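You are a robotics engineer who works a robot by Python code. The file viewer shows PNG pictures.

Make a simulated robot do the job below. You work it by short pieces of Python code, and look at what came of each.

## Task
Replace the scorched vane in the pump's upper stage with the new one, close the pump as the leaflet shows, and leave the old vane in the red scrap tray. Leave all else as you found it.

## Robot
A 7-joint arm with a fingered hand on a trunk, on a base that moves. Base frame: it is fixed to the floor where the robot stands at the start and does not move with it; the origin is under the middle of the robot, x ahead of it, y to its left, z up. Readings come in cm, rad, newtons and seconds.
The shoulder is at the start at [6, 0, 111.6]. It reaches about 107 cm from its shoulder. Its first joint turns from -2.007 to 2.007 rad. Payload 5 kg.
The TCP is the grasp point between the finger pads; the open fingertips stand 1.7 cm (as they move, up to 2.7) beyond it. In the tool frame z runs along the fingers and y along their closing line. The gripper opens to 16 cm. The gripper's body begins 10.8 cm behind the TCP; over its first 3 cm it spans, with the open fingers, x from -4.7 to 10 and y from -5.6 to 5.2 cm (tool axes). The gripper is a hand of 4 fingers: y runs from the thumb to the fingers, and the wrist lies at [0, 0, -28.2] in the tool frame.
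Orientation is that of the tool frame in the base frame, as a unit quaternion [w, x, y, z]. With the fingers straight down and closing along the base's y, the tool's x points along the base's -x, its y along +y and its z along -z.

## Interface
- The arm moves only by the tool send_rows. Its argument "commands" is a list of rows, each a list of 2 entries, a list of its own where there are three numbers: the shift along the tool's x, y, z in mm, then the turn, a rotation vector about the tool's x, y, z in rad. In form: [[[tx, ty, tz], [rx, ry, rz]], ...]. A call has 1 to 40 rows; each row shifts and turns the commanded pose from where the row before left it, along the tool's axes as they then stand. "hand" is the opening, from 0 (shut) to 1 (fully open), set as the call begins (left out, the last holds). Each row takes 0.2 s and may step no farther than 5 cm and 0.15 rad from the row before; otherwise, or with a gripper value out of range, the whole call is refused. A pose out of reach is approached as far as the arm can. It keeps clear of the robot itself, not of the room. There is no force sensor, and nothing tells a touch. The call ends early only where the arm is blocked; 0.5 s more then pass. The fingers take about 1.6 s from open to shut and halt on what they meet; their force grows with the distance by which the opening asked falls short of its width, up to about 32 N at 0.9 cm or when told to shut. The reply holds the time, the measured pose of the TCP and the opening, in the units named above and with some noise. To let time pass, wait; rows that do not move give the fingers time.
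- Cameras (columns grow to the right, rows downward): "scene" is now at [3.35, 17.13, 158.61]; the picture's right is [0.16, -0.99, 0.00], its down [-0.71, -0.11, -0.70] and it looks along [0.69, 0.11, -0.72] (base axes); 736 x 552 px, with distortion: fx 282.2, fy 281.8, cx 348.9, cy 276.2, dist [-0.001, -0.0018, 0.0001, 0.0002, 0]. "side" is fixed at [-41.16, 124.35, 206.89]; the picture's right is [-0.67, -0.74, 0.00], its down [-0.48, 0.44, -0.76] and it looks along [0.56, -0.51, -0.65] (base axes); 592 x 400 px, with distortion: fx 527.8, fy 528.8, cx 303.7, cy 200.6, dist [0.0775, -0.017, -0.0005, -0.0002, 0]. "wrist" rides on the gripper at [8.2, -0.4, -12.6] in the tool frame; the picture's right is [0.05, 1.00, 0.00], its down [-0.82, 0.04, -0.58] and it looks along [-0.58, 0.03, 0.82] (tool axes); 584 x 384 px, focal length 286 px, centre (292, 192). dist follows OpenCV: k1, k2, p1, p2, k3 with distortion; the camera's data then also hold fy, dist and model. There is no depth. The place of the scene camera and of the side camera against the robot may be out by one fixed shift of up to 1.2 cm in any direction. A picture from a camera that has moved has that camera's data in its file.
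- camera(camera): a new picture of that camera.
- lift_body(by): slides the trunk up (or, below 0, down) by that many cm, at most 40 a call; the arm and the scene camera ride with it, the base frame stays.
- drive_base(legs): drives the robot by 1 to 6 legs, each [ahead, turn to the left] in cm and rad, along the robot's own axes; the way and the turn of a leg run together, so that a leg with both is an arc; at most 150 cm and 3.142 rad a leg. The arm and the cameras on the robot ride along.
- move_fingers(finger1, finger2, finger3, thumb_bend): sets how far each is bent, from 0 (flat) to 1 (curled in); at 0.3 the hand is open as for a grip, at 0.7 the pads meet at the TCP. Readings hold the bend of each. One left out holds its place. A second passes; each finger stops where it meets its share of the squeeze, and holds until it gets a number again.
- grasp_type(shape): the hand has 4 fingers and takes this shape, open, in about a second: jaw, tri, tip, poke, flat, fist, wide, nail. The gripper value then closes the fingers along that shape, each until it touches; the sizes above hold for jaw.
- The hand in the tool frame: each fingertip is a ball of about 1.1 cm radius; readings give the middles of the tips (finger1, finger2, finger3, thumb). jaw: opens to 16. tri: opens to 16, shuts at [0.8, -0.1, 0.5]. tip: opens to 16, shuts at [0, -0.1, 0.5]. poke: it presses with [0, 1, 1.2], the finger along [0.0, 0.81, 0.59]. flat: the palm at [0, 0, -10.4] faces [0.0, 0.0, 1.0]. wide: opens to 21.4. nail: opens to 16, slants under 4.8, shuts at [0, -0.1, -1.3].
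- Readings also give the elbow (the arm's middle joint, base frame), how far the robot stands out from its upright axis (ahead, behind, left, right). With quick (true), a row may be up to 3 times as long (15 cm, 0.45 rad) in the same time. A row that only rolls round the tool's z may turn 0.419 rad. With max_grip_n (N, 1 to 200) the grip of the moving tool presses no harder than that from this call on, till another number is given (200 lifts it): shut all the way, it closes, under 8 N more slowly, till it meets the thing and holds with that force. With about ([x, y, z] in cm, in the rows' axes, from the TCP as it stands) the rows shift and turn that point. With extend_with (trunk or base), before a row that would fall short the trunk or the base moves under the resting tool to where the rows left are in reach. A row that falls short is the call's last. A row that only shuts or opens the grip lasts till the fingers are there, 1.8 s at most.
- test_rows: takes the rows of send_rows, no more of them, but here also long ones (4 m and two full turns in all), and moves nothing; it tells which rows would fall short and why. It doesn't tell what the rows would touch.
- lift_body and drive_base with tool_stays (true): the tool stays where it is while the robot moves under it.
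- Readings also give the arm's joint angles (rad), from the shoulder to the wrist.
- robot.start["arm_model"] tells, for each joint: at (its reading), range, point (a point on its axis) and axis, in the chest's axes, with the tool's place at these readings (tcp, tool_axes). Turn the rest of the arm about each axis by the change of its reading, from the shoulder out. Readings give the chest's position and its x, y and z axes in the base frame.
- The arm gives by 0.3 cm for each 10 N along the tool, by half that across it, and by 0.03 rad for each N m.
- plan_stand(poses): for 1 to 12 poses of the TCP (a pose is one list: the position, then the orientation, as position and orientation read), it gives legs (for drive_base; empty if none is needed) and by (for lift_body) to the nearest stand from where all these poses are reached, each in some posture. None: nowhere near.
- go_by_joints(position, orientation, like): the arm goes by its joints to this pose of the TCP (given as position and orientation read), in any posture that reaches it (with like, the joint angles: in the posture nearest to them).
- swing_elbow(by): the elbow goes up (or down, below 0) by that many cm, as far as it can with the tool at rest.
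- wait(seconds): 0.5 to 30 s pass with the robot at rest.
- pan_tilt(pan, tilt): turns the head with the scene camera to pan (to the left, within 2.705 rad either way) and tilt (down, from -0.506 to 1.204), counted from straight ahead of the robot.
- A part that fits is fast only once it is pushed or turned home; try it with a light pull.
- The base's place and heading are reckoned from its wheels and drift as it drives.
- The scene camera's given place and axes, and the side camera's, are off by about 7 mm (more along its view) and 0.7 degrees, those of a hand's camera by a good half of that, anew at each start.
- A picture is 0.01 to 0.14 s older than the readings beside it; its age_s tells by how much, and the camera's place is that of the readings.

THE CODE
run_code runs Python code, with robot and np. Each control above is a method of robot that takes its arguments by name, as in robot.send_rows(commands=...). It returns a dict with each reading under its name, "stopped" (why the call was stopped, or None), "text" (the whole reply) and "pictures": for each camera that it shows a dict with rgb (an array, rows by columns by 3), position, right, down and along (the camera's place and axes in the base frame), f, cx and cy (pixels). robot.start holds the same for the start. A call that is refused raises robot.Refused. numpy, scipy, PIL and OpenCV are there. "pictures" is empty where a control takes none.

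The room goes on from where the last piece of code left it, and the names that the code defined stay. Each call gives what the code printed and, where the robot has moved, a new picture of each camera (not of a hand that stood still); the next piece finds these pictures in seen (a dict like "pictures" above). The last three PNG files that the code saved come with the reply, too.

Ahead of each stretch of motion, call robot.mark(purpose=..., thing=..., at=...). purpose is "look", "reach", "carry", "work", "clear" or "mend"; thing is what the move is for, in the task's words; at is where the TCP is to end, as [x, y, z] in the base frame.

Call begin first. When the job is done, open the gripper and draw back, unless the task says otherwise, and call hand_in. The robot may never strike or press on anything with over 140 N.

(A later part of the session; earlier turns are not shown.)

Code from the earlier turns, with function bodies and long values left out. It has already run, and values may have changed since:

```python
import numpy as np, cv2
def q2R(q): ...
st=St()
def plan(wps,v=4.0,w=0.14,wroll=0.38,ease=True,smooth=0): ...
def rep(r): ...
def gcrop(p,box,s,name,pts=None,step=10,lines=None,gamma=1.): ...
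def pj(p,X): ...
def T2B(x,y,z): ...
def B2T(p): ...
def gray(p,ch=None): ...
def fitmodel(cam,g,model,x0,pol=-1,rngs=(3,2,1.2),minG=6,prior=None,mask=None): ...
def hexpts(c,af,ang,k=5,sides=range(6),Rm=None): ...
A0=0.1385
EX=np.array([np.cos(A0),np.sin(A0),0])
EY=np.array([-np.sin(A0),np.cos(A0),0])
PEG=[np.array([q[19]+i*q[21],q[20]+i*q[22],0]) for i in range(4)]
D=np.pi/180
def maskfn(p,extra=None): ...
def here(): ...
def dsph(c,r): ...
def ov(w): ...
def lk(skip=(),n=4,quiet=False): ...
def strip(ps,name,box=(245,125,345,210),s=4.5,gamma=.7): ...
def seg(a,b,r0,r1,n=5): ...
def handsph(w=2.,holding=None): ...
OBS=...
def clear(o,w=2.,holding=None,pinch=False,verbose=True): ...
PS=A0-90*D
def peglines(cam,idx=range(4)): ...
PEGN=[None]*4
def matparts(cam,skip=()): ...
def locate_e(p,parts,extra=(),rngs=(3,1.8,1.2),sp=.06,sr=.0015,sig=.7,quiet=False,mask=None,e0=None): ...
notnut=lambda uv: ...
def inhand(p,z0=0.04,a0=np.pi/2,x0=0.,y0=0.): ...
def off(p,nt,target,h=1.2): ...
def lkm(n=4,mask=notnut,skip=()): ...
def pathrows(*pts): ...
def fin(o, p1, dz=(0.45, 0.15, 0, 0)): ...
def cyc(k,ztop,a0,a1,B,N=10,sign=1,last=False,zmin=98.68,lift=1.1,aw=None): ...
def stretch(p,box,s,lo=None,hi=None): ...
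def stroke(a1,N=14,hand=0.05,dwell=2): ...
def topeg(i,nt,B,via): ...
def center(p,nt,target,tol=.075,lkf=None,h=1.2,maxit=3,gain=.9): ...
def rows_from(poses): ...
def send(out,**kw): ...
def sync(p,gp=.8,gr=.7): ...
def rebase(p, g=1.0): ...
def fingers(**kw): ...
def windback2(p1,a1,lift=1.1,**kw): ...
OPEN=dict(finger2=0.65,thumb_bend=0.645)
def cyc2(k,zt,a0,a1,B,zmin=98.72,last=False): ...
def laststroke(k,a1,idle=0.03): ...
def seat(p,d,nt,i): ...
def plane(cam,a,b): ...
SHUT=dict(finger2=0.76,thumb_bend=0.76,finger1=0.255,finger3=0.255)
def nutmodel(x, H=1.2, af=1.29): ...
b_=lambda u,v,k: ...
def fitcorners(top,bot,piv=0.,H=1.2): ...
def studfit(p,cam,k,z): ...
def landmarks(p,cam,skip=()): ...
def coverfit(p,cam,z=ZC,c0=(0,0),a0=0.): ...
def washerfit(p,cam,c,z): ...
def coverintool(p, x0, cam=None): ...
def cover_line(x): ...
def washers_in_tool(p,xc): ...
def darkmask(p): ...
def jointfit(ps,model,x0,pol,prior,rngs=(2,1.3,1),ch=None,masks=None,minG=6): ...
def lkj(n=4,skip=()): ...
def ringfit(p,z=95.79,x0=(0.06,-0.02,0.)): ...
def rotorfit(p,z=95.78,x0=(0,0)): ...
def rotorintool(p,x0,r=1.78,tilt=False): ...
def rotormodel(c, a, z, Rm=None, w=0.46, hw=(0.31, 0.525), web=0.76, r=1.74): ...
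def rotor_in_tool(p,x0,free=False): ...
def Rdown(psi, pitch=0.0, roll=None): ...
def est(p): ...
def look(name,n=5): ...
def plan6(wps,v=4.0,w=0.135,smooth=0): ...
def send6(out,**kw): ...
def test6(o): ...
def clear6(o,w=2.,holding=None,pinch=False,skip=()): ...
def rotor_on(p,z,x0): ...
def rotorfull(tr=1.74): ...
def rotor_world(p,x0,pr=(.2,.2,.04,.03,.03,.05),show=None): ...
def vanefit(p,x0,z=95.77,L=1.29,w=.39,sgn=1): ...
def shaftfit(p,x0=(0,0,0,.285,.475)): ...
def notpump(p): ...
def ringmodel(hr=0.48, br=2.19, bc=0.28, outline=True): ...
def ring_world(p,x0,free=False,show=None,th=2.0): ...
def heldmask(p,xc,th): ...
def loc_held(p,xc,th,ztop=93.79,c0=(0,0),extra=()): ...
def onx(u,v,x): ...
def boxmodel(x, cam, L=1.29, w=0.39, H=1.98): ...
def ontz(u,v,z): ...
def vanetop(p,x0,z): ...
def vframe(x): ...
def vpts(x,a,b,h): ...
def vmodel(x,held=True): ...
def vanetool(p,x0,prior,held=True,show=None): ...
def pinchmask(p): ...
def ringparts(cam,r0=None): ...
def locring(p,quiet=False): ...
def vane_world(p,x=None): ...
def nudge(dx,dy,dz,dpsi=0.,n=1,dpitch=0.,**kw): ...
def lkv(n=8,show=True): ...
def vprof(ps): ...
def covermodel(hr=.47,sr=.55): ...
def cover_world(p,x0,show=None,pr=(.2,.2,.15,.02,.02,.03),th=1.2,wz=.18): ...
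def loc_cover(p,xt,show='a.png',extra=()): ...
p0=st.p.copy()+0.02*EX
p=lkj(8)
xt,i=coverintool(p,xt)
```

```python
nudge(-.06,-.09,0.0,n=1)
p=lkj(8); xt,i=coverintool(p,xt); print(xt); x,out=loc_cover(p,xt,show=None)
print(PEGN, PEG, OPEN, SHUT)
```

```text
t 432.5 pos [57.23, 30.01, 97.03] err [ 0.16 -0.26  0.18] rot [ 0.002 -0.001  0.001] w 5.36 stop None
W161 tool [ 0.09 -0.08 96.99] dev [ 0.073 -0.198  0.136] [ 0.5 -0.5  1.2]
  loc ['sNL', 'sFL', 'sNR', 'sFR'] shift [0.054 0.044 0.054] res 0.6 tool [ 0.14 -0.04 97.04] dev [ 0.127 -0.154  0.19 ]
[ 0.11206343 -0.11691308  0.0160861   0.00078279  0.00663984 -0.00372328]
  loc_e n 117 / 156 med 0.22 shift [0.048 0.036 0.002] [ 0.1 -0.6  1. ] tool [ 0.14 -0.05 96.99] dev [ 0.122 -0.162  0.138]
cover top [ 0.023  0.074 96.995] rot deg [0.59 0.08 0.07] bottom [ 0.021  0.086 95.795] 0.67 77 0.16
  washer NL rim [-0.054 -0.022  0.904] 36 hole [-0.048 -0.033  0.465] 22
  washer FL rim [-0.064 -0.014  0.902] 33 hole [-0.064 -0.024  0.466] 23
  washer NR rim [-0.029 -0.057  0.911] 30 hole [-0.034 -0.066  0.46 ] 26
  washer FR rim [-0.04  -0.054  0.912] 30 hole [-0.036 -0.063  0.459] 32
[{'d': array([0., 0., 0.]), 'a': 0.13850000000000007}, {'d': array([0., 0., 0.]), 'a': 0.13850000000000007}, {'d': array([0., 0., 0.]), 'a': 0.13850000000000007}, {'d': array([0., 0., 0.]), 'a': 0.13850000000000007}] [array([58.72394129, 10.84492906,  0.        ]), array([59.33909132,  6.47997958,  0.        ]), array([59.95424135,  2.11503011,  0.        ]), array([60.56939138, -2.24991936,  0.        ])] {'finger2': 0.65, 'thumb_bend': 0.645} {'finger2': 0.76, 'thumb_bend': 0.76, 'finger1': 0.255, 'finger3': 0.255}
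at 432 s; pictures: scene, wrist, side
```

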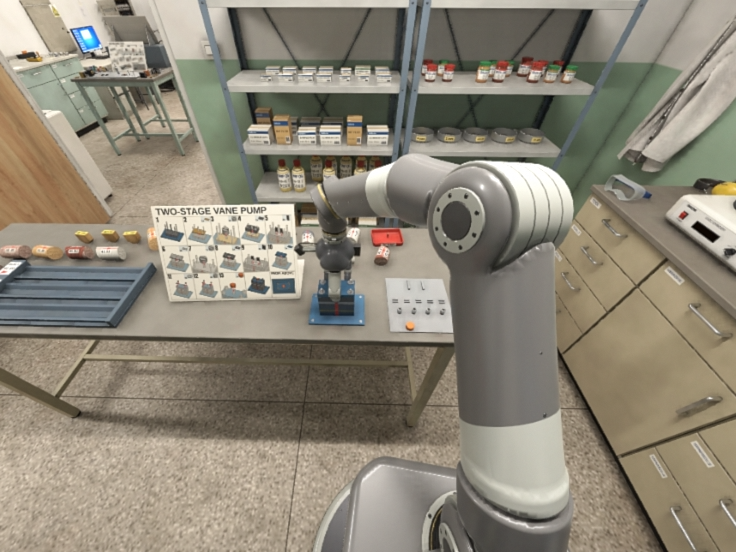

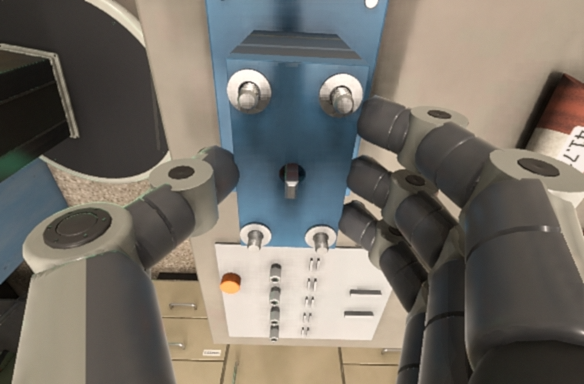

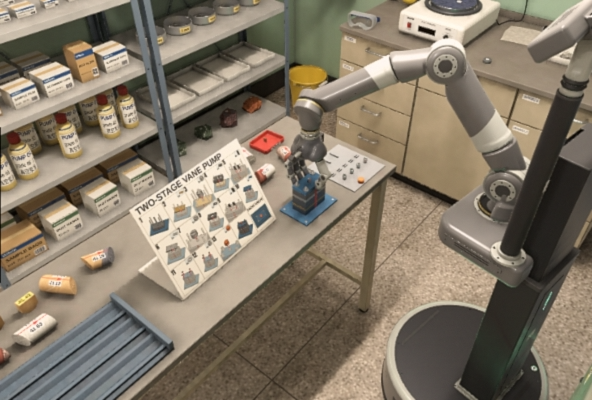

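```python
robot.mark(purpose='clear',thing='pump cover',at=list(st.p+[0,0,4.5]))
p0=st.p.copy()
send(np.vstack([here(),here(),here()]+[pathrows(*[p0+[0,0,k] for k in(.5,1.6,3.0,4.1,4.6)])]),hand=0.44)
p=lkj(8)
x,out=loc_cover(p,xt+[0,0,4.6,0,0,0],show=None)
gcrop(p,(205,80,395,330),4.5,'a.png',step=10)
for i,(a,b,c,r) in enumerate(st.log[:200]):
    t=B2T(a)
    if t[1]<-15 and t[2]<90: print(i,t,round((b-A0)/D),r['gripper_width'],r['fingertips'],r['bend'])
```

```text
t 435.2 pos [57.12, 29.98, 101.62] err [ 0.05 -0.29  0.17] rot [ 0.002 -0.001  0.001] w 6.93 stop None
W162 tool [  0.02  -0.09 101.57] dev [ 0.008 -0.219  0.116] [ 1.3 -0.1  0.6]
  loc ['sNL', 'sFL', 'sNR', 'sFR'] shift [ 0.053 -0.012  0.03 ] res 0.9 tool [  0.07  -0.11 101.6 ] dev [ 0.061 -0.231  0.146]
  loc_e n 125 / 163 med 0.23 shift [ 0.04  -0.006  0.017] [ 0.1 -0.3  0.5] tool [  0.06  -0.1  101.58] dev [ 0.048 -0.225  0.133]
cover top [ 0.001  0.082 97.108] rot deg [1.32 0.23 0.01] bottom [-0.003  0.109 95.908] 0.65 75 0.14
  washer NL rim [-0.051 -0.014  0.903] 36 hole [-0.044 -0.025  0.455] 25
  washer FL rim [-0.092 -0.008  0.905] 36 hole [-0.083 -0.015  0.46 ] 26
  washer NR rim [-0.03  -0.04   0.926] 32 hole [-0.026 -0.047  0.449] 32
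  washer FR rim [-0.052 -0.046  0.925] 33 hole [-0.04  -0.051  0.456] 30
7 [ -6.13 -21.54  88.3 ] -180 2.07 [[2.96, 9.47, 0.55], [0.03, 2.12, 0.63], [-2.97, 9.42, 0.45], [0.0, -2.08, 0.26]] [0.27, 0.65, 0.27, 0.65]
8 [ -6.13 -21.54  88.3 ] -180 3.53 [[2.98, 12.24, -1.25], [-0.04, 2.63, 0.56], [-3.05, 12.21, -1.24], [-0.01, -2.95, 0.46]] [0.02, 0.62, 0.04, 0.61]
29 [ -0.92 -19.41  89.6 ] -90 0.94 [[3.04, 9.55, 0.37], [0.04, 1.54, 0.64], [-3.0, 9.5, 0.38], [0.02, -1.7, 0.39]] [0.27, 0.68, 0.27, 0.68]
30 [ -1.19 -19.13  89.16] -90 0.94 [[3.04, 9.55, 0.37], [0.04, 1.54, 0.64], [-3.0, 9.5, 0.38], [0.02, -1.7, 0.39]] [0.27, 0.68, 0.27, 0.68]
31 [ -1.14 -19.28  89.16] -90 0.94 [[3.04, 9.55, 0.37], [0.04, 1.54, 0.64], [-3.0, 9.5, 0.38], [0.02, -1.7, 0.39]] [0.27, 0.68, 0.27, 0.68]
32 [ -1.08 -19.34  88.61] -90 0.94 [[3.04, 9.55, 0.37], [0.04, 1.54, 0.64], [-3.0, 9.5, 0.38], [0.02, -1.7, 0.39]] [0.27, 0.68, 0.27, 0.68]
33 [ -1.08 -19.34  88.61] -90 2.1 [[3.02, 11.78, -0.88], [-0.04, 1.99, 0.61], [-3.04, 11.86, -1.02], [-0.09, -2.3, 0.36]] [0.08, 0.65, 0.07, 0.65]
55 [ -0.91 -23.73  89.36] -90 0.97 [[2.93, 9.43, 0.53], [-0.02, 1.43, 0.56], [-3.01, 9.52, 0.46], [0.05, -1.68, 0.37]] [0.27, 0.68, 0.27, 0.67]
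56 [ -1.15 -23.8   89.28] -90 0.97 [[2.93, 9.43, 0.53], [-0.02, 1.43, 0.56], [-3.01, 9.52, 0.46], [0.05, -1.68, 0.37]] [0.27, 0.68, 0.27, 0.67]
57 [ -1.28 -23.87  89.2 ] -90 0.97 [[2.93, 9.43, 0.53], [-0.02, 1.43, 0.56], [-3.01, 9.52, 0.46], [0.05, -1.68, 0.37]] [0.27, 0.68, 0.27, 0.67]
58 [ -1.3  -23.82  88.61] -90 1.05 [[2.93, 9.43, 0.53], [-0.02, 1.43, 0.56], [-3.01, 9.52, 0.46], [0.05, -1.68, 0.37]] [0.27, 0.68, 0.27, 0.67]
59 [ -1.3  -23.82  88.61] -90 1.96 [[2.99, 11.94, -0.98], [0.01, 2.07, 0.64], [-2.98, 11.79, -1.04], [-0.01, -2.26, 0.37]] [0.07, 0.65, 0.08, 0.65]
86 [ -0.96 -28.18  89.35] -90 12.34 [[3.04, 11.79, -0.93], [-0.05, 1.4, 0.53], [-2.96, 11.72, -0.91], [-0.02, -1.65, 0.27]] [0.08, 0.68, 0.07, 0.67]
87 [ -1.07 -28.25  89.37] -90 12.34 [[3.04, 11.79, -0.93], [-0.05, 1.4, 0.53], [-2.96, 11.72, -0.91], [-0.02, -1.65, 0.27]] [0.08, 0.68, 0.07, 0.67]
88 [ -1.12 -28.17  89.4 ] -90 12.34 [[3.04, 11.79, -0.93], [-0.05, 1.4, 0.53], [-2.96, 11.72, -0.91], [-0.02, -1.65, 0.27]] [0.08, 0.68, 0.07, 0.67]
89 [ -1.04 -28.16  89.35] -90 12.34 [[3.04, 11.79, -0.93], [-0.05, 1.4, 0.53], [-2.96, 11.72, -0.91], [-0.02, -1.65, 0.27]] [0.08, 0.68, 0.07, 0.67]
90 [ -1.04 -28.2   88.62] -90 12.34 [[3.04, 11.79, -0.93], [-0.05, 1.4, 0.53], [-2.96, 11.72, -0.91], [-0.02, -1.65, 0.27]] [0.08, 0.68, 0.07, 0.67]
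91 [ -1.04 -28.2   88.62] -90 13.74 [[2.93, 12.45, -1.34], [0.01, 1.95, 0.65], [-3.06, 12.21, -1.23], [0.01, -2.35, 0.42]] [0.02, 0.65, 0.03, 0.64]
125 [ -0.98 -32.64  89.37] -90 10.16 [[2.98, 9.45, 0.47], [0.0, 1.4, 0.53], [-3.09, 9.73, 0.32], [-0.07, -1.76, 0.37]] [0.27, 0.69, 0.25, 0.67]
126 [ -0.75 -32.64  89.38] -90 10.16 [[2.98, 9.45, 0.47], [0.0, 1.4, 0.53], [-3.09, 9.73, 0.32], [-0.07, -1.76, 0.37]] [0.27, 0.69, 0.25, 0.67]
127 [ -0.74 -32.68  88.71] -90 9.88 [[3.0, 9.29, 0.48], [0.02, 1.17, 0.48], [-3.09, 9.73, 0.32], [-0.07, -1.76, 0.37]] [0.28, 0.7, 0.25, 0.67]
128 [ -0.74 -32.68  89.26] -90 9.87 [[3.0, 9.29, 0.48], [0.02, 1.17, 0.48], [-3.09, 9.73, 0.32], [-0.07, -1.76, 0.37]] [0.28, 0.7, 0.25, 0.67]
129 [ -0.67 -32.67  89.01] -90 9.87 [[3.0, 9.29, 0.48], [0.02, 1.17, 0.48], [-3.09, 9.73, 0.32], [-0.07, -1.76, 0.37]] [0.28, 0.7, 0.25, 0.67]
130 [ -0.69 -32.7   88.69] -90 9.87 [[3.0, 9.29, 0.48], [0.02, 1.17, 0.48], [-3.09, 9.73, 0.32], [-0.07, -1.76, 0.37]] [0.28, 0.7, 0.25, 0.67]
131 [ -0.69 -32.7   88.54] -90 9.87 [[3.0, 9.29, 0.48], [0.02, 1.17, 0.48], [-3.09, 9.73, 0.32], [-0.07, -1.76, 0.37]] [0.28, 0.7, 0.25, 0.67]
132 [ -0.69 -32.7   88.54] -90 10.64 [[3.0, 9.29, 0.48], [0.0, 1.79, 0.66], [-3.09, 9.73, 0.32], [0.05, -2.42, 0.33]] [0.28, 0.67, 0.25, 0.64]
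141 [ 10.5 -26.   88.6] -90 5.24 [[2.97, 3.67, 0.64], [0.06, 3.67, 0.64], [-2.98, 3.7, 0.7], [0.03, -3.87, 0.41]] [0.57, 0.57, 0.57, 0.57]
142 [ 10.5 -26.   88.6] -90 6.99 [[3.05, 4.5, 0.65], [-0.09, 4.51, 0.71], [-3.04, 4.65, 0.65], [0.0, -4.77, 0.48]] [0.53, 0.52, 0.52, 0.52]
168 [ 35.7  -18.1   88.65] -180 0.0 [[2.97, 10.01, 0.12], [0.02, 1.1, 0.67], [-3.03, 10.03, 0.11], [-0.04, -1.2, 0.42]] [0.23, 0.7, 0.23, 0.7]
169 [ 35.7  -18.1   88.65] -180 2.46 [[3.03, 12.36, -1.42], [0.03, 2.25, 0.63], [-3.03, 12.52, -1.58], [-0.01, -2.52, 0.29]] [0.01, 0.64, 0.01, 0.64]
194 [  3.42 -29.56  89.7 ] -90 1.57 [[3.01, 12.24, -1.25], [0.03, 1.77, 0.63], [-2.96, 12.3, -1.17], [0.01, -2.08, 0.38]] [0.02, 0.66, 0.02, 0.66]
195 [  3.39 -29.55  88.68] -90 1.57 [[3.01, 12.24, -1.25], [0.03, 1.77, 0.63], [-3.0, 12.09, -1.25], [0.01, -2.08, 0.38]] [0.02, 0.66, 0.03, 0.66]
196 [  3.39 -29.46  88.6 ] -90 1.57 [[3.01, 12.24, -1.25], [0.03, 1.77, 0.63], [-3.0, 12.09, -1.25], [0.01, -2.08, 0.38]] [0.02, 0.66, 0.03, 0.66]
at 435 s; pictures: scene, wrist, side, a.png
```

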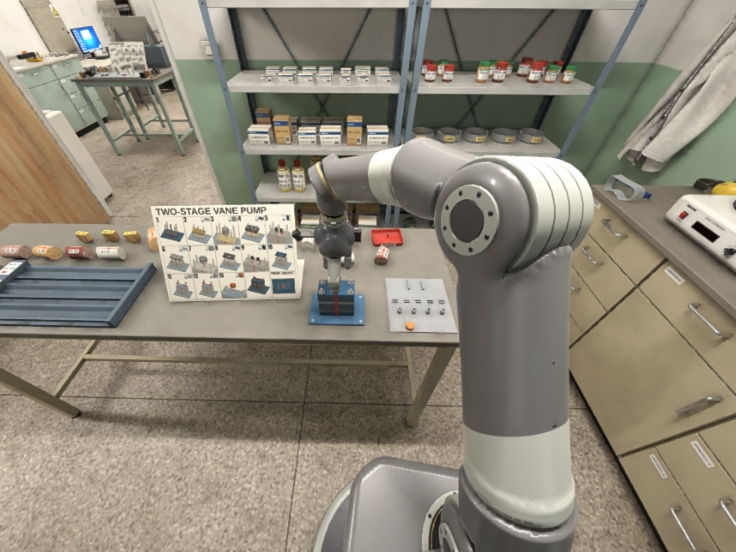

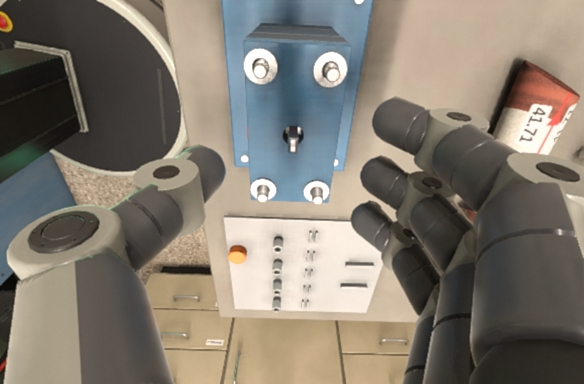

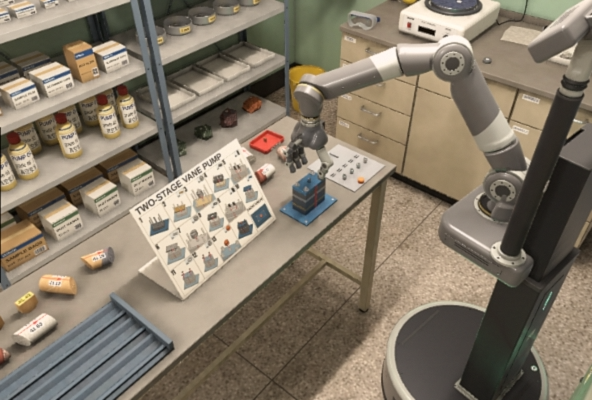

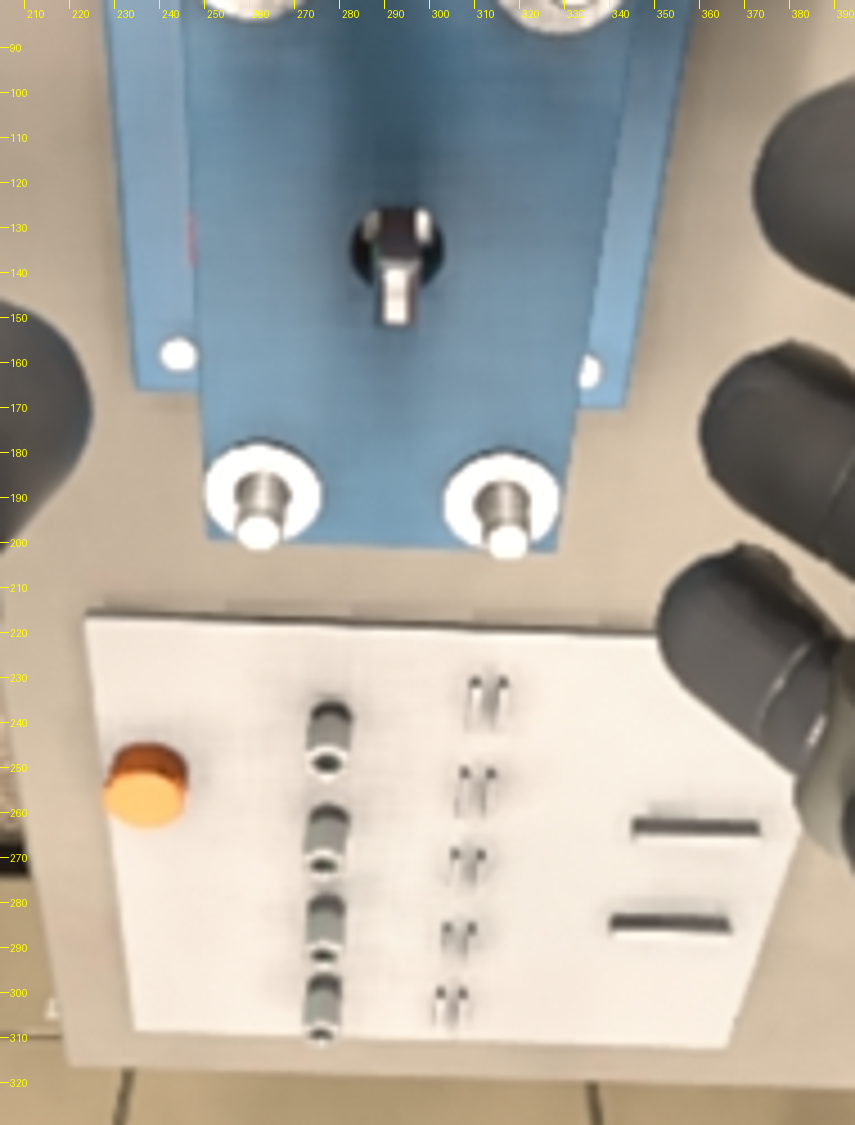

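```python
for i,(a,b,c,r) in enumerate(st.log[:126]):
    if i<9: continue
    t=B2T(a); m=B2T(np.array(r['position']))
    e=(q2R(r['orientation'])*Rdown(b,c,0.).inv()).as_rotvec()
    ft=np.array(r['fingertips'])
    print(i,r['t'],t,(m-t).round(2),round((b-A0)/D),'rz',e[2].round(3),'w',r['gripper_width'],'f2',ft[1,:2],'th',ft[3,:2],r['bend'])
```

```text
.07 0.28] -240 rz 0.0 w 1.07 f2 [0.02 1.49] th [ 0.03 -1.41] [0.26, 0.68, 0.25, 0.68]
64 175.6 [ 1.84 -4.12 98.55] [0.19 0.06 0.12] -208 rz 0.001 w 1.09 f2 [0.02 1.49] th [ 0.03 -1.41] [0.27, 0.68, 0.27, 0.69]
65 176.5 [ 1.84 -4.12 98.55] [0.19 0.06 0.11] -208 rz 0.001 w 12.33 f2 [0.02 1.49] th [ 0.03 -1.41] [0.06, 0.68, 0.06, 0.69]
66 179.5 [ 1.84 -4.12 98.55] [ 0.25 -0.03  0.38] 67 rz 0.005 w 12.55 f2 [0.02 1.49] th [-0.11 -1.4 ] [0.04, 0.68, 0.02, 0.69]
67 180.7 [ 1.84 -4.12 98.55] [ 0.1  -0.09  0.21] 67 rz -0.001 w 13.65 f2 [-0.1   1.97] th [-0.09 -2.51] [0.03, 0.65, 0.02, 0.64]
68 184.9 [ 1.79 -4.16 98.67] [-0.07  0.09  0.02] -240 rz -0.002 w 14.0 f2 [0.06 2.09] th [-0.09 -2.51] [0.01, 0.65, 0.02, 0.64]
69 185.2 [ 1.86 -4.08 98.72] [-0.14  0.   -0.03] -240 rz 0.0 w 13.79 f2 [0.06 2.09] th [-0.09 -2.51] [0.02, 0.65, 0.02, 0.64]
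70 186.4 [ 1.86 -4.08 98.72] [ 0.25  0.1  -0.13] -240 rz 0.002 w 12.75 f2 [0.02 1.6 ] th [ 0.05 -1.45] [0.02, 0.68, 0.02, 0.68]
71 189.7 [ 1.86 -4.08 98.72] [ 0.26 -0.23  0.11] 64 rz 0.004 w 12.67 f2 [0.04 1.73] th [ 0.01 -1.44] [0.02, 0.68, 0.01, 0.68]
72 190.8 [ 1.86 -4.08 98.72] [ 0.12  0.04 -0.01] 64 rz 0.001 w 13.73 f2 [-0.01  2.16] th [ 0.01 -2.52] [0.02, 0.65, 0.01, 0.64]
73 194.7 [ 1.86 -4.08 98.72] [ 0.12 -0.15 -0.07] -236 rz -0.002 w 13.72 f2 [-0.01  2.16] th [ 0.01 -2.52] [0.02, 0.65, 0.01, 0.64]
74 195.6 [ 1.86 -4.08 98.72] [ 0.17  0.01 -0.13] -236 rz 0.0 w 12.75 f2 [0.   1.53] th [ 0.   -1.44] [0.02, 0.68, 0.01, 0.68]
75 198.8 [ 1.86 -4.08 98.72] [ 0.32 -0.1   0.01] 64 rz 0.001 w 12.58 f2 [0.09 1.76] th [-0.01 -1.26] [0.02, 0.67, 0.01, 0.69]
76 200.0 [ 1.86 -4.08 98.72] [ 0.05 -0.1   0.  ] 64 rz -0.0 w 13.74 f2 [0.03 2.06] th [-0.02 -2.45] [0.02, 0.65, 0.01, 0.64]
77 203.8 [ 1.86 -4.08 98.74] [0.16 0.05 0.09] -236 rz 0.001 w 13.67 f2 [0.03 2.06] th [ 0.   -2.43] [0.02, 0.65, 0.01, 0.64]
78 204.7 [ 1.86 -4.08 98.74] [ 0.23  0.21 -0.07] -236 rz 0.003 w 12.63 f2 [-0.01  1.65] th [ 0.11 -1.25] [0.02, 0.67, 0.01, 0.68]
79 207.9 [ 1.86 -4.08 98.74] [ 0.38 -0.07 -0.01] 64 rz 0.001 w 12.49 f2 [0.   1.87] th [-0.04 -1.17] [0.02, 0.66, 0.01, 0.69]
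80 209.0 [ 1.86 -4.08 98.74] [ 0.01 -0.07  0.07] 64 rz 0.001 w 13.68 f2 [0.06 2.09] th [-0.04 -2.41] [0.02, 0.65, 0.01, 0.64]
81 212.9 [ 1.86 -4.08 98.84] [0.1  0.12 0.14] -236 rz 0.0 w 13.67 f2 [0.06 2.09] th [-0.04 -2.41] [0.02, 0.65, 0.01, 0.64]
82 214.4 [ 1.86 -4.08 98.84] [0.09 0.11 0.09] -236 rz 0.003 w 1.08 f2 [-0.05  1.4 ] th [-0.02 -1.65] [0.18, 0.69, 0.18, 0.67]
83 215.3 [ 1.86 -4.08 98.84] [0.09 0.11 0.09] -236 rz 0.003 w 12.32 f2 [-0.05  1.4 ] th [-0.02 -1.65] [0.08, 0.69, 0.08, 0.67]
84 218.5 [ 1.86 -4.08 98.84] [0.08 0.11 0.17] 60 rz 0.011 w 12.34 f2 [-0.05  1.4 ] th [-0.02 -1.65] [0.08, 0.68, 0.07, 0.67]
85 218.9 [ 1.86 -4.08 99.14] [ 0.03  0.14 -0.02] 60 rz 0.005 w 12.34 f2 [-0.05  1.4 ] th [-0.02 -1.65] [0.08, 0.68, 0.07, 0.67]
86 224.3 [ -0.96 -28.18  89.35] [0.11 0.   0.03] -90 rz 0.007 w 12.34 f2 [-0.05  1.4 ] th [-0.02 -1.65] [0.08, 0.68, 0.07, 0.67]
87 225.0 [ -1.07 -28.25  89.37] [ 0.07  0.01 -0.11] -90 rz 0.002 w 12.34 f2 [-0.05  1.4 ] th [-0.02 -1.65] [0.08, 0.68, 0.07, 0.67]
88 225.6 [ -1.12 -28.17  89.4 ] [ 0.02 -0.01  0.03] -90 rz 0.002 w 12.34 f2 [-0.05  1.4 ] th [-0.02 -1.65] [0.08, 0.68, 0.07, 0.67]
89 225.9 [ -1.04 -28.16  89.35] [0.08 0.07 0.1 ] -90 rz 0.002 w 12.34 f2 [-0.05  1.4 ] th [-0.02 -1.65] [0.08, 0.68, 0.07, 0.67]
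90 226.9 [ -1.04 -28.2   88.62] [0.07 0.01 0.05] -90 rz 0.002 w 12.34 f2 [-0.05  1.4 ] th [-0.02 -1.65] [0.08, 0.68, 0.07, 0.67]
91 228.1 [ -1.04 -28.2   88.62] [ 0.23 -0.04 -0.05] -90 rz 0.002 w 13.74 f2 [0.01 1.95] th [ 0.01 -2.35] [0.02, 0.65, 0.03, 0.64]
92 233.0 [  1.9    4.09 100.3 ] [-0.01 -0.01 -0.1 ] -235 rz 0.005 w 1.95 f2 [0.01 1.95] th [-0.03 -2.3 ] [0.01, 0.65, 0.05, 0.65]
93 234.3 [ 1.9   4.09 98.6 ] [ 0.09 -0.03 -0.06] -234 rz -0.004 w 1.95 f2 [0.01 1.95] th [-0.03 -2.3 ] [0.01, 0.65, 0.05, 0.65]
94 236.0 [ 1.9   4.09 98.6 ] [ 0.1  -0.01 -0.07] -234 rz -0.004 w 0.72 f2 [-0.02  1.34] th [ 0.02 -1.46] [0.24, 0.69, 0.18, 0.68]
95 236.9 [ 1.9   4.09 98.6 ] [ 0.1  -0.01 -0.07] -234 rz -0.004 w 11.06 f2 [-0.02  1.34] th [ 0.02 -1.46] [0.18, 0.69, 0.18, 0.68]
96 238.2 [ 1.9   4.09 98.6 ] [ 0.29 -0.15  0.05] -202 rz -0.001 w 11.11 f2 [-0.02  1.34] th [ 0.01 -1.63] [0.18, 0.69, 0.18, 0.68]
97 239.0 [ 1.9   4.09 98.6 ] [ 0.12 -0.03  0.16] -174 rz 0.005 w 11.14 f2 [-0.02  1.34] th [-0.03 -1.59] [0.18, 0.69, 0.18, 0.68]
98 240.3 [ 1.9   4.09 98.6 ] [0.12 0.01 0.11] -174 rz -0.003 w 0.75 f2 [0.   1.34] th [-0.02 -1.48] [0.23, 0.7, 0.15, 0.68]
99 241.7 [ 1.9   4.09 98.6 ] [-0.06  0.04  0.12] -144 rz -0.002 w 0.78 f2 [0.   1.34] th [ 0.02 -1.54] [0.23, 0.69, 0.14, 0.68]
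100 242.5 [ 1.9   4.09 98.6 ] [-0.06  0.04  0.12] -144 rz -0.002 w 9.46 f2 [0.   1.34] th [ 0.02 -1.54] [0.3, 0.69, 0.27, 0.68]
101 245.1 [ 1.9   4.09 98.6 ] [ 0.1  -0.05  0.21] 68 rz 0.007 w 9.42 f2 [0.   1.34] th [ 0.02 -1.54] [0.3, 0.69, 0.29, 0.68]
102 246.2 [ 1.9   4.09 98.6 ] [-0.03 -0.05 -0.05] 68 rz 0.0 w 10.4 f2 [-0.01  2.2 ] th [-0.06 -2.48] [0.3, 0.65, 0.3, 0.64]
103 249.5 [ 1.88  4.11 98.72] [ 0.    0.01 -0.02] -174 rz -0.005 w 10.37 f2 [-0.01  2.2 ] th [-0.07 -2.4 ] [0.3, 0.65, 0.3, 0.64]
104 250.4 [ 1.88  4.11 98.72] [-0.06  0.37 -0.02] -174 rz 0.002 w 9.8 f2 [0.01 1.73] th [ 0.01 -1.18] [0.25, 0.66, 0.25, 0.69]
105 253.2 [ 1.88  4.11 98.72] [ 0.41 -0.19  0.14] 68 rz 0.0 w 9.83 f2 [0.05 1.86] th [ 0.01 -1.18] [0.25, 0.67, 0.25, 0.69]
106 254.4 [ 1.88  4.11 98.72] [-0.1   0.03  0.07] 68 rz -0.001 w 11.07 f2 [0.04 2.14] th [-0.04 -2.54] [0.25, 0.65, 0.25, 0.63]
107 257.7 [ 1.88  4.11 98.76] [ 0.09 -0.07  0.15] -174 rz -0.003 w 11.06 f2 [0.04 2.14] th [-0.04 -2.54] [0.25, 0.65, 0.25, 0.64]
108 258.7 [ 1.88  4.11 98.76] [0.   0.44 0.05] -174 rz -0.001 w 9.78 f2 [0.01 1.86] th [-0.03 -1.18] [0.25, 0.67, 0.25, 0.69]
109 261.5 [ 1.88  4.11 98.76] [ 0.37 -0.12  0.17] 68 rz 0.0 w 9.74 f2 [0.01 1.86] th [ 0.01 -1.13] [0.25, 0.67, 0.25, 0.69]
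110 262.8 [ 1.88  4.11 98.76] [-0.07 -0.06  0.1 ] 68 rz 0.002 w 11.04 f2 [-0.01  2.12] th [-0.04 -2.53] [0.25, 0.65, 0.25, 0.63]
111 266.1 [ 1.88  4.11 98.76] [ 0.16  0.02 -0.01] -174 rz -0.003 w 11.04 f2 [0.03 2.1 ] th [-0.04 -2.53] [0.25, 0.65, 0.25, 0.64]
112 267.1 [ 1.88  4.11 98.76] [0.08 0.29 0.09] -174 rz -0.001 w 9.91 f2 [-0.06  1.76] th [ 0.07 -1.29] [0.25, 0.67, 0.25, 0.69]
113 269.9 [ 1.88  4.11 98.76] [ 0.37 -0.18  0.03] 68 rz 0.0 w 9.84 f2 [-0.06  1.76] th [-0.09 -1.17] [0.25, 0.67, 0.25, 0.69]
114 271.1 [ 1.88  4.11 98.76] [0.01 0.   0.09] 68 rz -0.001 w 11.04 f2 [-0.04  2.09] th [ 0.02 -2.44] [0.25, 0.65, 0.25, 0.64]
115 274.3 [ 1.88  4.11 98.76] [-0.07 -0.09  0.17] -174 rz -0.007 w 11.03 f2 [-0.04  2.09] th [ 0.02 -2.44] [0.25, 0.65, 0.25, 0.64]
116 275.2 [ 1.88  4.11 98.76] [-0.12  0.36 -0.05] -174 rz -0.001 w 9.87 f2 [-0.05  1.74] th [-0.01 -1.22] [0.25, 0.67, 0.25, 0.69]
117 278.0 [ 1.88  4.11 98.76] [ 0.43 -0.1   0.06] 68 rz -0.003 w 9.79 f2 [-0.05  1.74] th [-0.01 -1.25] [0.25, 0.67, 0.25, 0.69]
118 279.2 [ 1.88  4.11 98.76] [-0.06 -0.02 -0.03] 68 rz -0.006 w 11.05 f2 [0.06 2.04] th [-0.03 -2.45] [0.25, 0.65, 0.25, 0.63]
119 282.4 [ 1.88  4.11 98.83] [0.07 0.11 0.06] -174 rz -0.003 w 11.04 f2 [0.06 2.04] th [ 0.02 -2.51] [0.25, 0.65, 0.25, 0.64]
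120 283.7 [ 1.88  4.11 98.83] [ 0.05  0.02 -0.08] -174 rz -0.001 w 1.1 f2 [0.  1.4] th [-0.07 -1.76] [0.14, 0.68, 0.14, 0.67]
121 284.6 [ 1.88  4.11 98.83] [ 0.04  0.04 -0.07] -174 rz -0.001 w 10.97 f2 [0.  1.4] th [-0.07 -1.76] [0.19, 0.68, 0.25, 0.67]
122 285.5 [ 1.88  4.11 98.83] [ 0.04  0.04 -0.07] -174 rz -0.001 w 10.11 f2 [0.  1.4] th [-0.07 -1.76] [0.27, 0.68, 0.25, 0.67]
123 288.6 [ 1.88  4.11 98.83] [-0.05 -0.08  0.09] 88 rz -0.003 w 10.16 f2 [0.  1.4] th [-0.07 -1.76] [0.27, 0.69, 0.25, 0.67]
124 289.3 [ 1.88  4.11 99.18] [ 0.   -0.07  0.15] 88 rz -0.005 w 10.16 f2 [0.  1.4] th [-0.07 -1.76] [0.27, 0.69, 0.25, 0.67]
125 295.3 [ -0.98 -32.64  89.37] [-0.36  0.16 -0.11] -90 rz -0.003 w 10.16 f2 [0.  1.4] th [-0.07 -1.76] [0.27, 0.69, 0.25, 0.67]
at 435 s; pictures: none, as the robot has not moved
```

```python
for i,(a,b,c,r) in enumerate(st.log[:64]):
    if i<9: continue
    t=B2T(a); m=B2T(np.array(r['position']))
    e=(q2R(r['orientation'])*Rdown(b,c,0.).inv()).as_rotvec()
    ft=np.array(r['fingertips'])
    print(i,r['t'],t,(m-t).round(2),round((b-A0)/D),'rz',e[2].round(3),'w',r['gripper_width'],'f2',ft[1,1],'th',ft[3,1],r['bend'][0],r['bend'][2])
```

```text
9 23.9 [ -1.9   -4.09 101.2 ] [-0.13 -0.16 -0.01] -240 rz -0.002 w 3.4 f2 2.79 th -2.95 0.01 0.01
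10 25.4 [-1.68 -3.96 98.75] [-0.14 -0.14  0.12] -240 rz 0.0 w 1.99 f2 2.2 th -2.23 0.01 0.01
11 25.9 [-1.68 -3.96 98.53] [-0.1   0.01  0.24] -240 rz 0.0 w 1.94 f2 2.13 th -2.23 0.01 0.01
12 27.0 [-1.68 -3.96 98.53] [-0.12  0.    0.24] -240 rz 0.0 w 0.51 f2 1.27 th -1.29 0.02 0.02
13 28.8 [-1.68 -3.96 98.53] [-0.24 -0.05  0.25] -120 rz 0.001 w 0.46 f2 1.15 th -1.14 0.19 0.25
14 29.7 [-1.68 -3.96 98.53] [-0.19 -0.13  0.28] -90 rz 0.002 w 0.47 f2 1.15 th -1.32 0.19 0.27
15 31.9 [-1.68 -3.96 98.53] [-0.19 -0.09  0.24] 60 rz 0.005 w 0.44 f2 1.23 th -1.32 0.19 0.27
16 33.3 [-1.68 -3.96 98.53] [-0.13  0.01  0.05] 60 rz -0.002 w 2.31 f2 2.07 th -2.44 0.02 0.03
17 37.3 [-1.73 -4.   98.55] [ 0.01 -0.12  0.12] -240 rz -0.001 w 1.86 f2 2.1 th -2.17 0.02 0.02
18 38.2 [-1.73 -4.   98.55] [-0.03 -0.01  0.18] -240 rz 0.0 w 0.64 f2 1.72 th -1.42 0.02 0.03
19 42.1 [-1.73 -4.   98.55] [-0.03  0.    0.15] 60 rz 0.001 w 0.47 f2 1.24 th -1.29 0.27 0.27
20 47.0 [-1.77 -4.   98.57] [0.08 0.05 0.  ] -240 rz -0.002 w 2.12 f2 1.95 th -2.32 0.02 0.02
21 51.0 [-1.88 -4.08 98.58] [-0.14 -0.01  0.16] 60 rz 0.004 w 0.57 f2 1.31 th -1.63 0.07 0.08
22 57.6 [-1.83 -4.07 98.68] [-0.01  0.02  0.07] -300 rz 0.003 w 2.16 f2 2.2 th -2.17 0.02 0.01
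23 62.4 [-1.83 -4.07 98.68] [-0.11  0.06  0.05] 60 rz 0.01 w 1.18 f2 1.42 th -1.72 0.27 0.26
24 67.1 [-1.83 -4.07 98.84] [-0.11  0.13  0.12] -240 rz 0.005 w 2.19 f2 2.1 th -2.15 0.03 0.02
25 71.1 [-1.83 -4.07 98.84] [-0.08  0.14  0.16] 60 rz 0.005 w 0.98 f2 1.34 th -1.7 0.15 0.27
26 75.7 [-1.83 -4.07 98.94] [ 0.08  0.11 -0.04] -240 rz -0.001 w 1.96 f2 2.02 th -2.18 0.03 0.02
27 79.8 [-1.83 -4.07 98.94] [-0.17 -0.05  0.05] 60 rz 0.012 w 0.93 f2 1.41 th -1.7 0.27 0.27
28 80.3 [-1.83 -4.07 99.24] [-0.11 -0.02  0.03] 60 rz 0.004 w 0.93 f2 1.41 th -1.7 0.27 0.27
29 85.3 [ -0.92 -19.41  89.6 ] [ 0.3  -0.29  0.19] -90 rz 0.009 w 0.94 f2 1.54 th -1.7 0.27 0.27
30 85.9 [ -1.19 -19.13  89.16] [ 0.05 -0.05  0.08] -90 rz 0.009 w 0.94 f2 1.54 th -1.7 0.27 0.27
31 86.5 [ -1.14 -19.28  89.16] [ 0.07 -0.09 -0.03] -90 rz 0.009 w 0.94 f2 1.54 th -1.7 0.27 0.27
32 87.4 [ -1.08 -19.34  88.61] [ 0.07 -0.14  0.15] -90 rz 0.009 w 0.94 f2 1.54 th -1.7 0.27 0.27
33 88.7 [ -1.08 -19.34  88.61] [ 0.07 -0.13  0.05] -90 rz 0.009 w 2.1 f2 1.99 th -2.3 0.08 0.07
34 93.8 [ -1.9    4.09 100.4 ] [-0.09  0.07 -0.05] -240 rz 0.002 w 2.1 f2 1.99 th -2.3 0.02 0.03
35 94.7 [-1.82  4.07 98.68] [-0.08 -0.05 -0.13] -240 rz 0.002 w 2.12 f2 1.99 th -2.3 0.02 0.03
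36 98.5 [-1.82  4.07 98.68] [-0.32  0.23  0.82] 60 rz 0.017 w 0.55 f2 0.7 th -0.99 0.26 0.26
37 103.0 [-1.82  4.07 98.68] [-0.12 -0.1   0.02] -240 rz 0.005 w 1.86 f2 2.1 th -2.34 0.02 0.03
38 107.3 [-1.82  4.07 98.68] [-0.11  0.09  0.4 ] 60 rz 0.018 w 0.93 f2 1.33 th -1.66 0.27 0.27
39 112.2 [-1.82  4.07 98.68] [-0.05  0.12  0.09] -240 rz 0.008 w 2.02 f2 1.97 th -2.2 0.03 0.03
40 112.9 [-1.81  4.04 98.55] [-0.01  0.    0.03] -236 rz 0.009 w 2.1 f2 1.97 th -2.2 0.03 0.03
41 114.4 [-1.81  4.04 98.55] [-0.03 -0.05  0.02] -236 rz 0.007 w 0.62 f2 1.14 th -1.42 0.16 0.15
42 115.7 [-1.81  4.04 98.55] [-0.22 -0.04 -0.01] -204 rz 0.01 w 0.65 f2 1.0 th -1.54 0.19 0.22
43 116.8 [-1.81  4.04 98.55] [-0.25 -0.02  0.  ] -204 rz 0.008 w 11.31 f2 1.0 th -1.45 0.14 0.03
44 119.8 [-1.81  4.04 98.55] [-0.07  0.05  0.13] 60 rz 0.018 w 10.95 f2 1.08 th -1.48 0.15 0.03
45 121.1 [-1.81  4.04 98.55] [-0.13 -0.14  0.18] 60 rz 0.01 w 12.24 f2 2.36 th -2.49 0.14 0.03
46 125.0 [-1.82  4.07 98.6 ] [ 0.05 -0.11  0.2 ] -240 rz 0.006 w 1.93 f2 2.02 th -2.3 0.01 0.02
47 129.0 [-1.82  4.07 98.6 ] [-0.03  0.    0.18] 60 rz 0.015 w 1.17 f2 1.39 th -1.58 0.27 0.26
48 133.7 [-1.8   4.1  98.59] [-0.13  0.16  0.11] -240 rz 0.008 w 1.96 f2 1.91 th -2.31 0.02 0.02
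49 137.8 [-1.8   4.1  98.59] [-0.19 -0.01  0.02] 60 rz 0.01 w 0.68 f2 1.33 th -1.63 0.16 0.16
50 142.6 [-1.8   4.1  98.63] [-0.23 -0.02 -0.02] -240 rz 0.011 w 2.02 f2 2.05 th -2.23 0.02 0.01
51 146.9 [-1.8   4.1  98.63] [-0.26  0.04  0.16] 60 rz 0.018 w 0.65 f2 1.22 th -1.56 0.17 0.16
52 151.6 [-1.8   4.1  98.74] [-0.2   0.09  0.01] -240 rz 0.015 w 1.93 f2 2.0 th -2.3 0.02 0.01
53 155.7 [-1.7   4.08 98.79] [-0.15 -0.07  0.09] 60 rz 0.022 w 0.98 f2 1.51 th -1.68 0.27 0.27
54 156.3 [-1.7   4.08 99.09] [-0.24  0.04 -0.03] 60 rz 0.018 w 0.98 f2 1.51 th -1.68 0.26 0.27
55 161.6 [ -0.91 -23.73  89.36] [0.29 0.07 0.17] -90 rz 0.014 w 0.97 f2 1.43 th -1.68 0.27 0.27
56 162.1 [ -1.15 -23.8   89.28] [0.42 0.22 0.19] -90 rz 0.017 w 0.97 f2 1.43 th -1.68 0.27 0.27
57 162.7 [ -1.28 -23.87  89.2 ] [ 0.25  0.16 -0.04] -90 rz 0.017 w 0.97 f2 1.43 th -1.68 0.27 0.27
58 164.0 [ -1.3  -23.82  88.61] [0.31 0.03 0.06] -90 rz 0.017 w 1.05 f2 1.43 th -1.68 0.27 0.27
59 165.3 [ -1.3  -23.82  88.61] [0.3  0.04 0.06] -90 rz 0.017 w 1.96 f2 2.07 th -2.26 0.07 0.08
60 170.6 [  1.9   -4.09 100.3 ] [-0.04 -0.15  0.03] -240 rz 0.006 w 2.0 f2 2.07 th -2.26 0.02 0.01
61 171.6 [ 1.9  -4.09 98.55] [0.11 0.05 0.12] -240 rz -0.002 w 2.0 f2 2.07 th -2.26 0.02 0.01
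62 172.6 [ 1.9  -4.09 98.55] [0.19 0.16 0.24] -240 rz 0.002 w 12.68 f2 1.65 th -1.31 0.02 0.01
63 174.3 [ 1.84 -4.12 98.55] [0.32 0.07 0.28] -240 rz 0.0 w 1.07 f2 1.49 th -1.41 0.26 0.25
at 435 s; pictures: none, as the robot has not moved
```

```python
print({k:(np.round(v[0],1).tolist(),np.round(v[1],1).tolist()) for k,v in OBS.items()})
for k in('cover','vane'): OBS.pop(k,None)
NAME='nut'
tgt=PEG[3]+[0,0,90.3]
o=plan([(T2B(-.3,-10,101.6),PS),(tgt+[0,0,4.5]+2.0*EY,PS),(tgt,PS)],smooth=3); o=np.vstack([o,o[-1:]]); clear(o,2,False,True); print(len(o))
robot.mark(purpose='reach',thing='nut',at=list(PEG[3]+[0,0,88.6]))
r=robot.grasp_type(shape='tip'); rep(r)
r=send(o,hand=0.135,max_grip_n=10); print(r['fingertips'])
p=lkm(8); gcrop(p,(235,95,355,235),7,'a.png',gamma=.7,pts=list(pj(p['cam'],hexpts(PEG[3]+[0,0,88.54],1.27,PEGN[3]['a'],3)[0])))
```

```text
{'pump': ([-2.9, -5.3, 86.0], [2.9, 5.3, 98.4]), 'base': ([-6.0, -8.5, 86.0], [6.0, 8.5, 87.2]), 'table': ([-11, -45, 80], [50.0, 100.0, 86.6]), 'core1': ([18, -7, 86], [26.5, 4.5, 91.5]), 'core2': ([18.5, -20.0, 86.0], [29.0, -11.0, 91.5]), 'vane': ([3.2, -30.6, 86.0], [3.9, -29.0, 88.6]), 'cover': ([7.4, -31.0, 86.0], [13.2, -20.4, 88.9]), 'nut0': ([-1.7, -20.1, 86.0], [-0.3, -18.6, 88.6]), 'nut1': ([-1.7, -24.5, 86.0], [-0.3, -23.0, 88.6]), 'nut2': ([-1.7, -28.9, 86.0], [-0.3, -27.4, 88.6]), 'nut3': ([-1.7, -33.3, 86.0], [-0.3, -31.8, 88.6])}
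clear {'pump': 1.4, 'table': 2.0, 'nut2': 3.0, 'nut3': 0.7}
12
t 436.1 pos [57.14, 30.0, 101.57] err [ 0.07 -0.27  0.12] rot [0.003 0.    0.001] w 15.98 stop None
t 439.0 pos [60.62, -2.54, 90.37] err [ 0.05 -0.29  0.07] rot [ 0.003  0.    -0.004] w 2.16 stop None
[[2.97, 11.99, -1.11], [-0.03, 2.02, 0.61], [-2.99, 11.99, -0.98], [0.09, -2.48, 0.44]]
W163 tool [ -1.01 -32.81  90.28] dev [ 0.005 -0.246 -0.021] [ 1.8  1.  -3.3]
  loc_e n 36 / 48 med 0.25 shift [ 0.047  0.054 -0.044] [-0.2 -0.3 -0.3] tool [ -0.96 -32.76  90.23] dev [ 0.052 -0.192 -0.065]
at 439 s; pictures: scene, wrist, side, a.png
```

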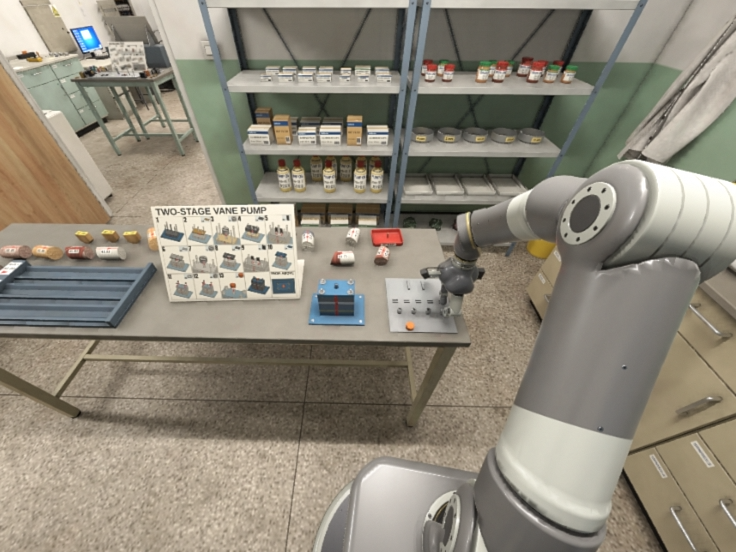

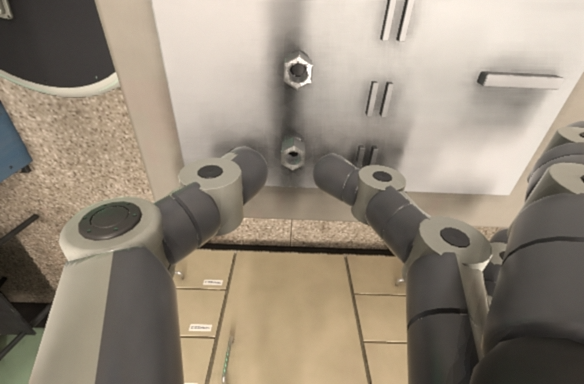

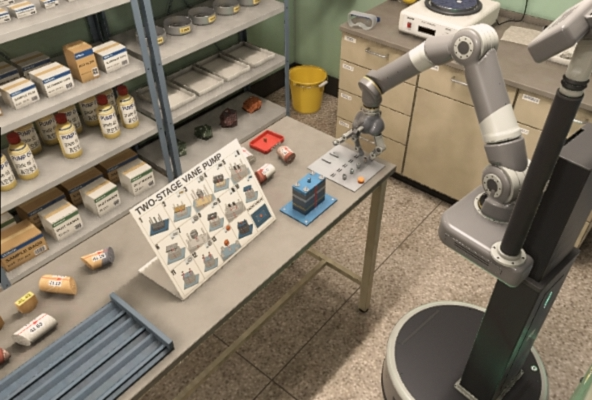

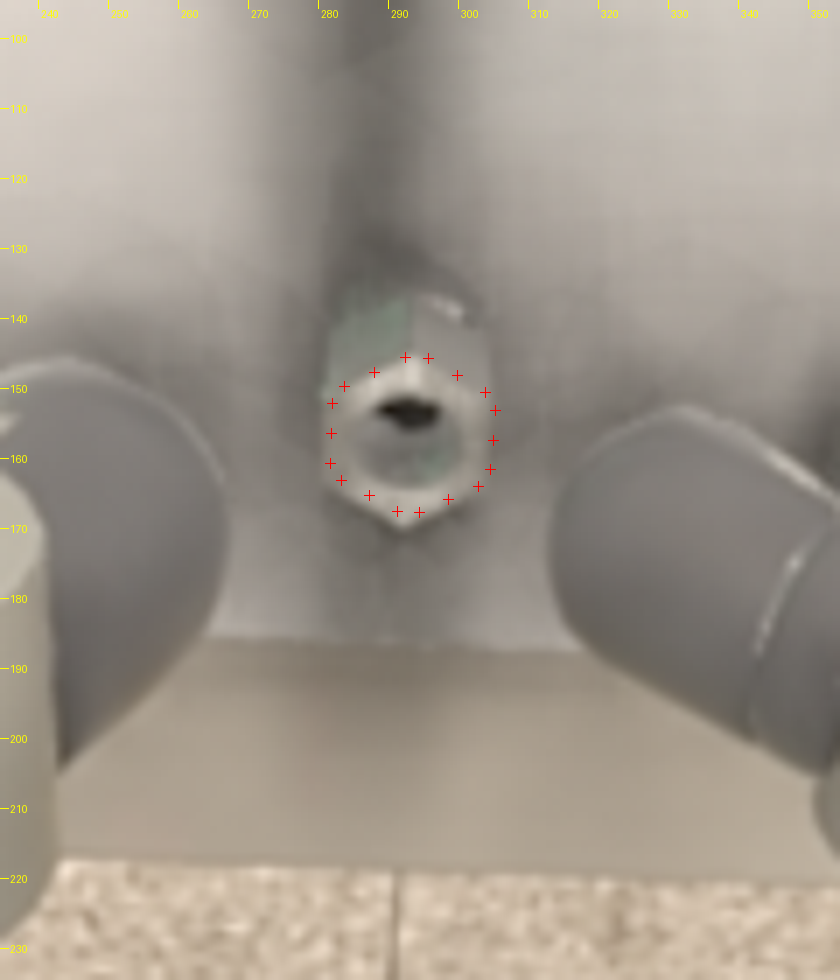

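```python
def pegnut(p,i,z=88.54):
    cam=p['cam']; g=gray(p); best=None
    for d in((0,0),(.06,0),(-.06,0),(0,.06),(0,-.06)):
        x,inf=fitmodel(cam,g,lambda x:hexpts([x[0],x[1],z],1.29,x[2],5),[*(PEG[i][:2]+d),A0],rngs=(2,1.3,1),prior=[.2,.2,.15],minG=3,mask=maskfn(p))
        sc=inf['n']-20*inf['rms']
        if best is None or sc>best[0]: best=(sc,x,inf)
    _,x,inf=best; w=np.r_[x[:2],z]; nt=p['Q'].inv().apply(w-p['t'])
    print('  pegnut',(B2T(w)-B2T(PEG[i]))[:2].round(3),'ang',round((x[2]-A0)/D,1),inf['n'],round(inf['rms'],2),'in tool',nt.round(3)); return w,x[2]
w,a=pegnut(p,3)
e=w+[0,0,.06]-p['t']; print(e)
p0=st.p.copy(); tg=p0+e*[.7,.7,1]-[0,0,.04]
send(pathrows(p0+(tg-p0)*[.7,.7,.3],p0+(tg-p0)*[1,1,.65],p0+(tg-p0)*[1,1,.9],tg))
p=lkm(8); w,a=pegnut(p,3); gcrop(p,(235,105,355,225),7,'a.png',gamma=.7,pts=list(pj(p['cam'],hexpts(w,1.29,a,3)[0])))
```

```text
pegnut [-0.05 -0.07] ang 0.9 28 0.06 in tool [ 0.127 -0.077  1.695]
[-0.09408284  0.1183705  -1.63484749]
t 440.3 pos [60.66, -2.4, 88.79] err [ 0.16 -0.23  0.16] rot [ 0.003  0.003 -0.004] w 2.08 stop None
W164 tool [ -0.92 -32.73  88.69] dev [ 0.148 -0.243  0.06 ] [ 2.   2.1 -4.2]
  loc_e n 26 / 44 med 0.27 shift [0.023 0.104 0.01 ] [-0.2 -0.  -0.2] tool [ -0.89 -32.63  88.7 ] dev [ 0.171 -0.139  0.07 ]
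  pegnut [-0.01 -0.05] ang 0.7 30 0.16 in tool [ 0.015 -0.103  0.155]
at 440 s; pictures: scene, wrist, side, a.png
```

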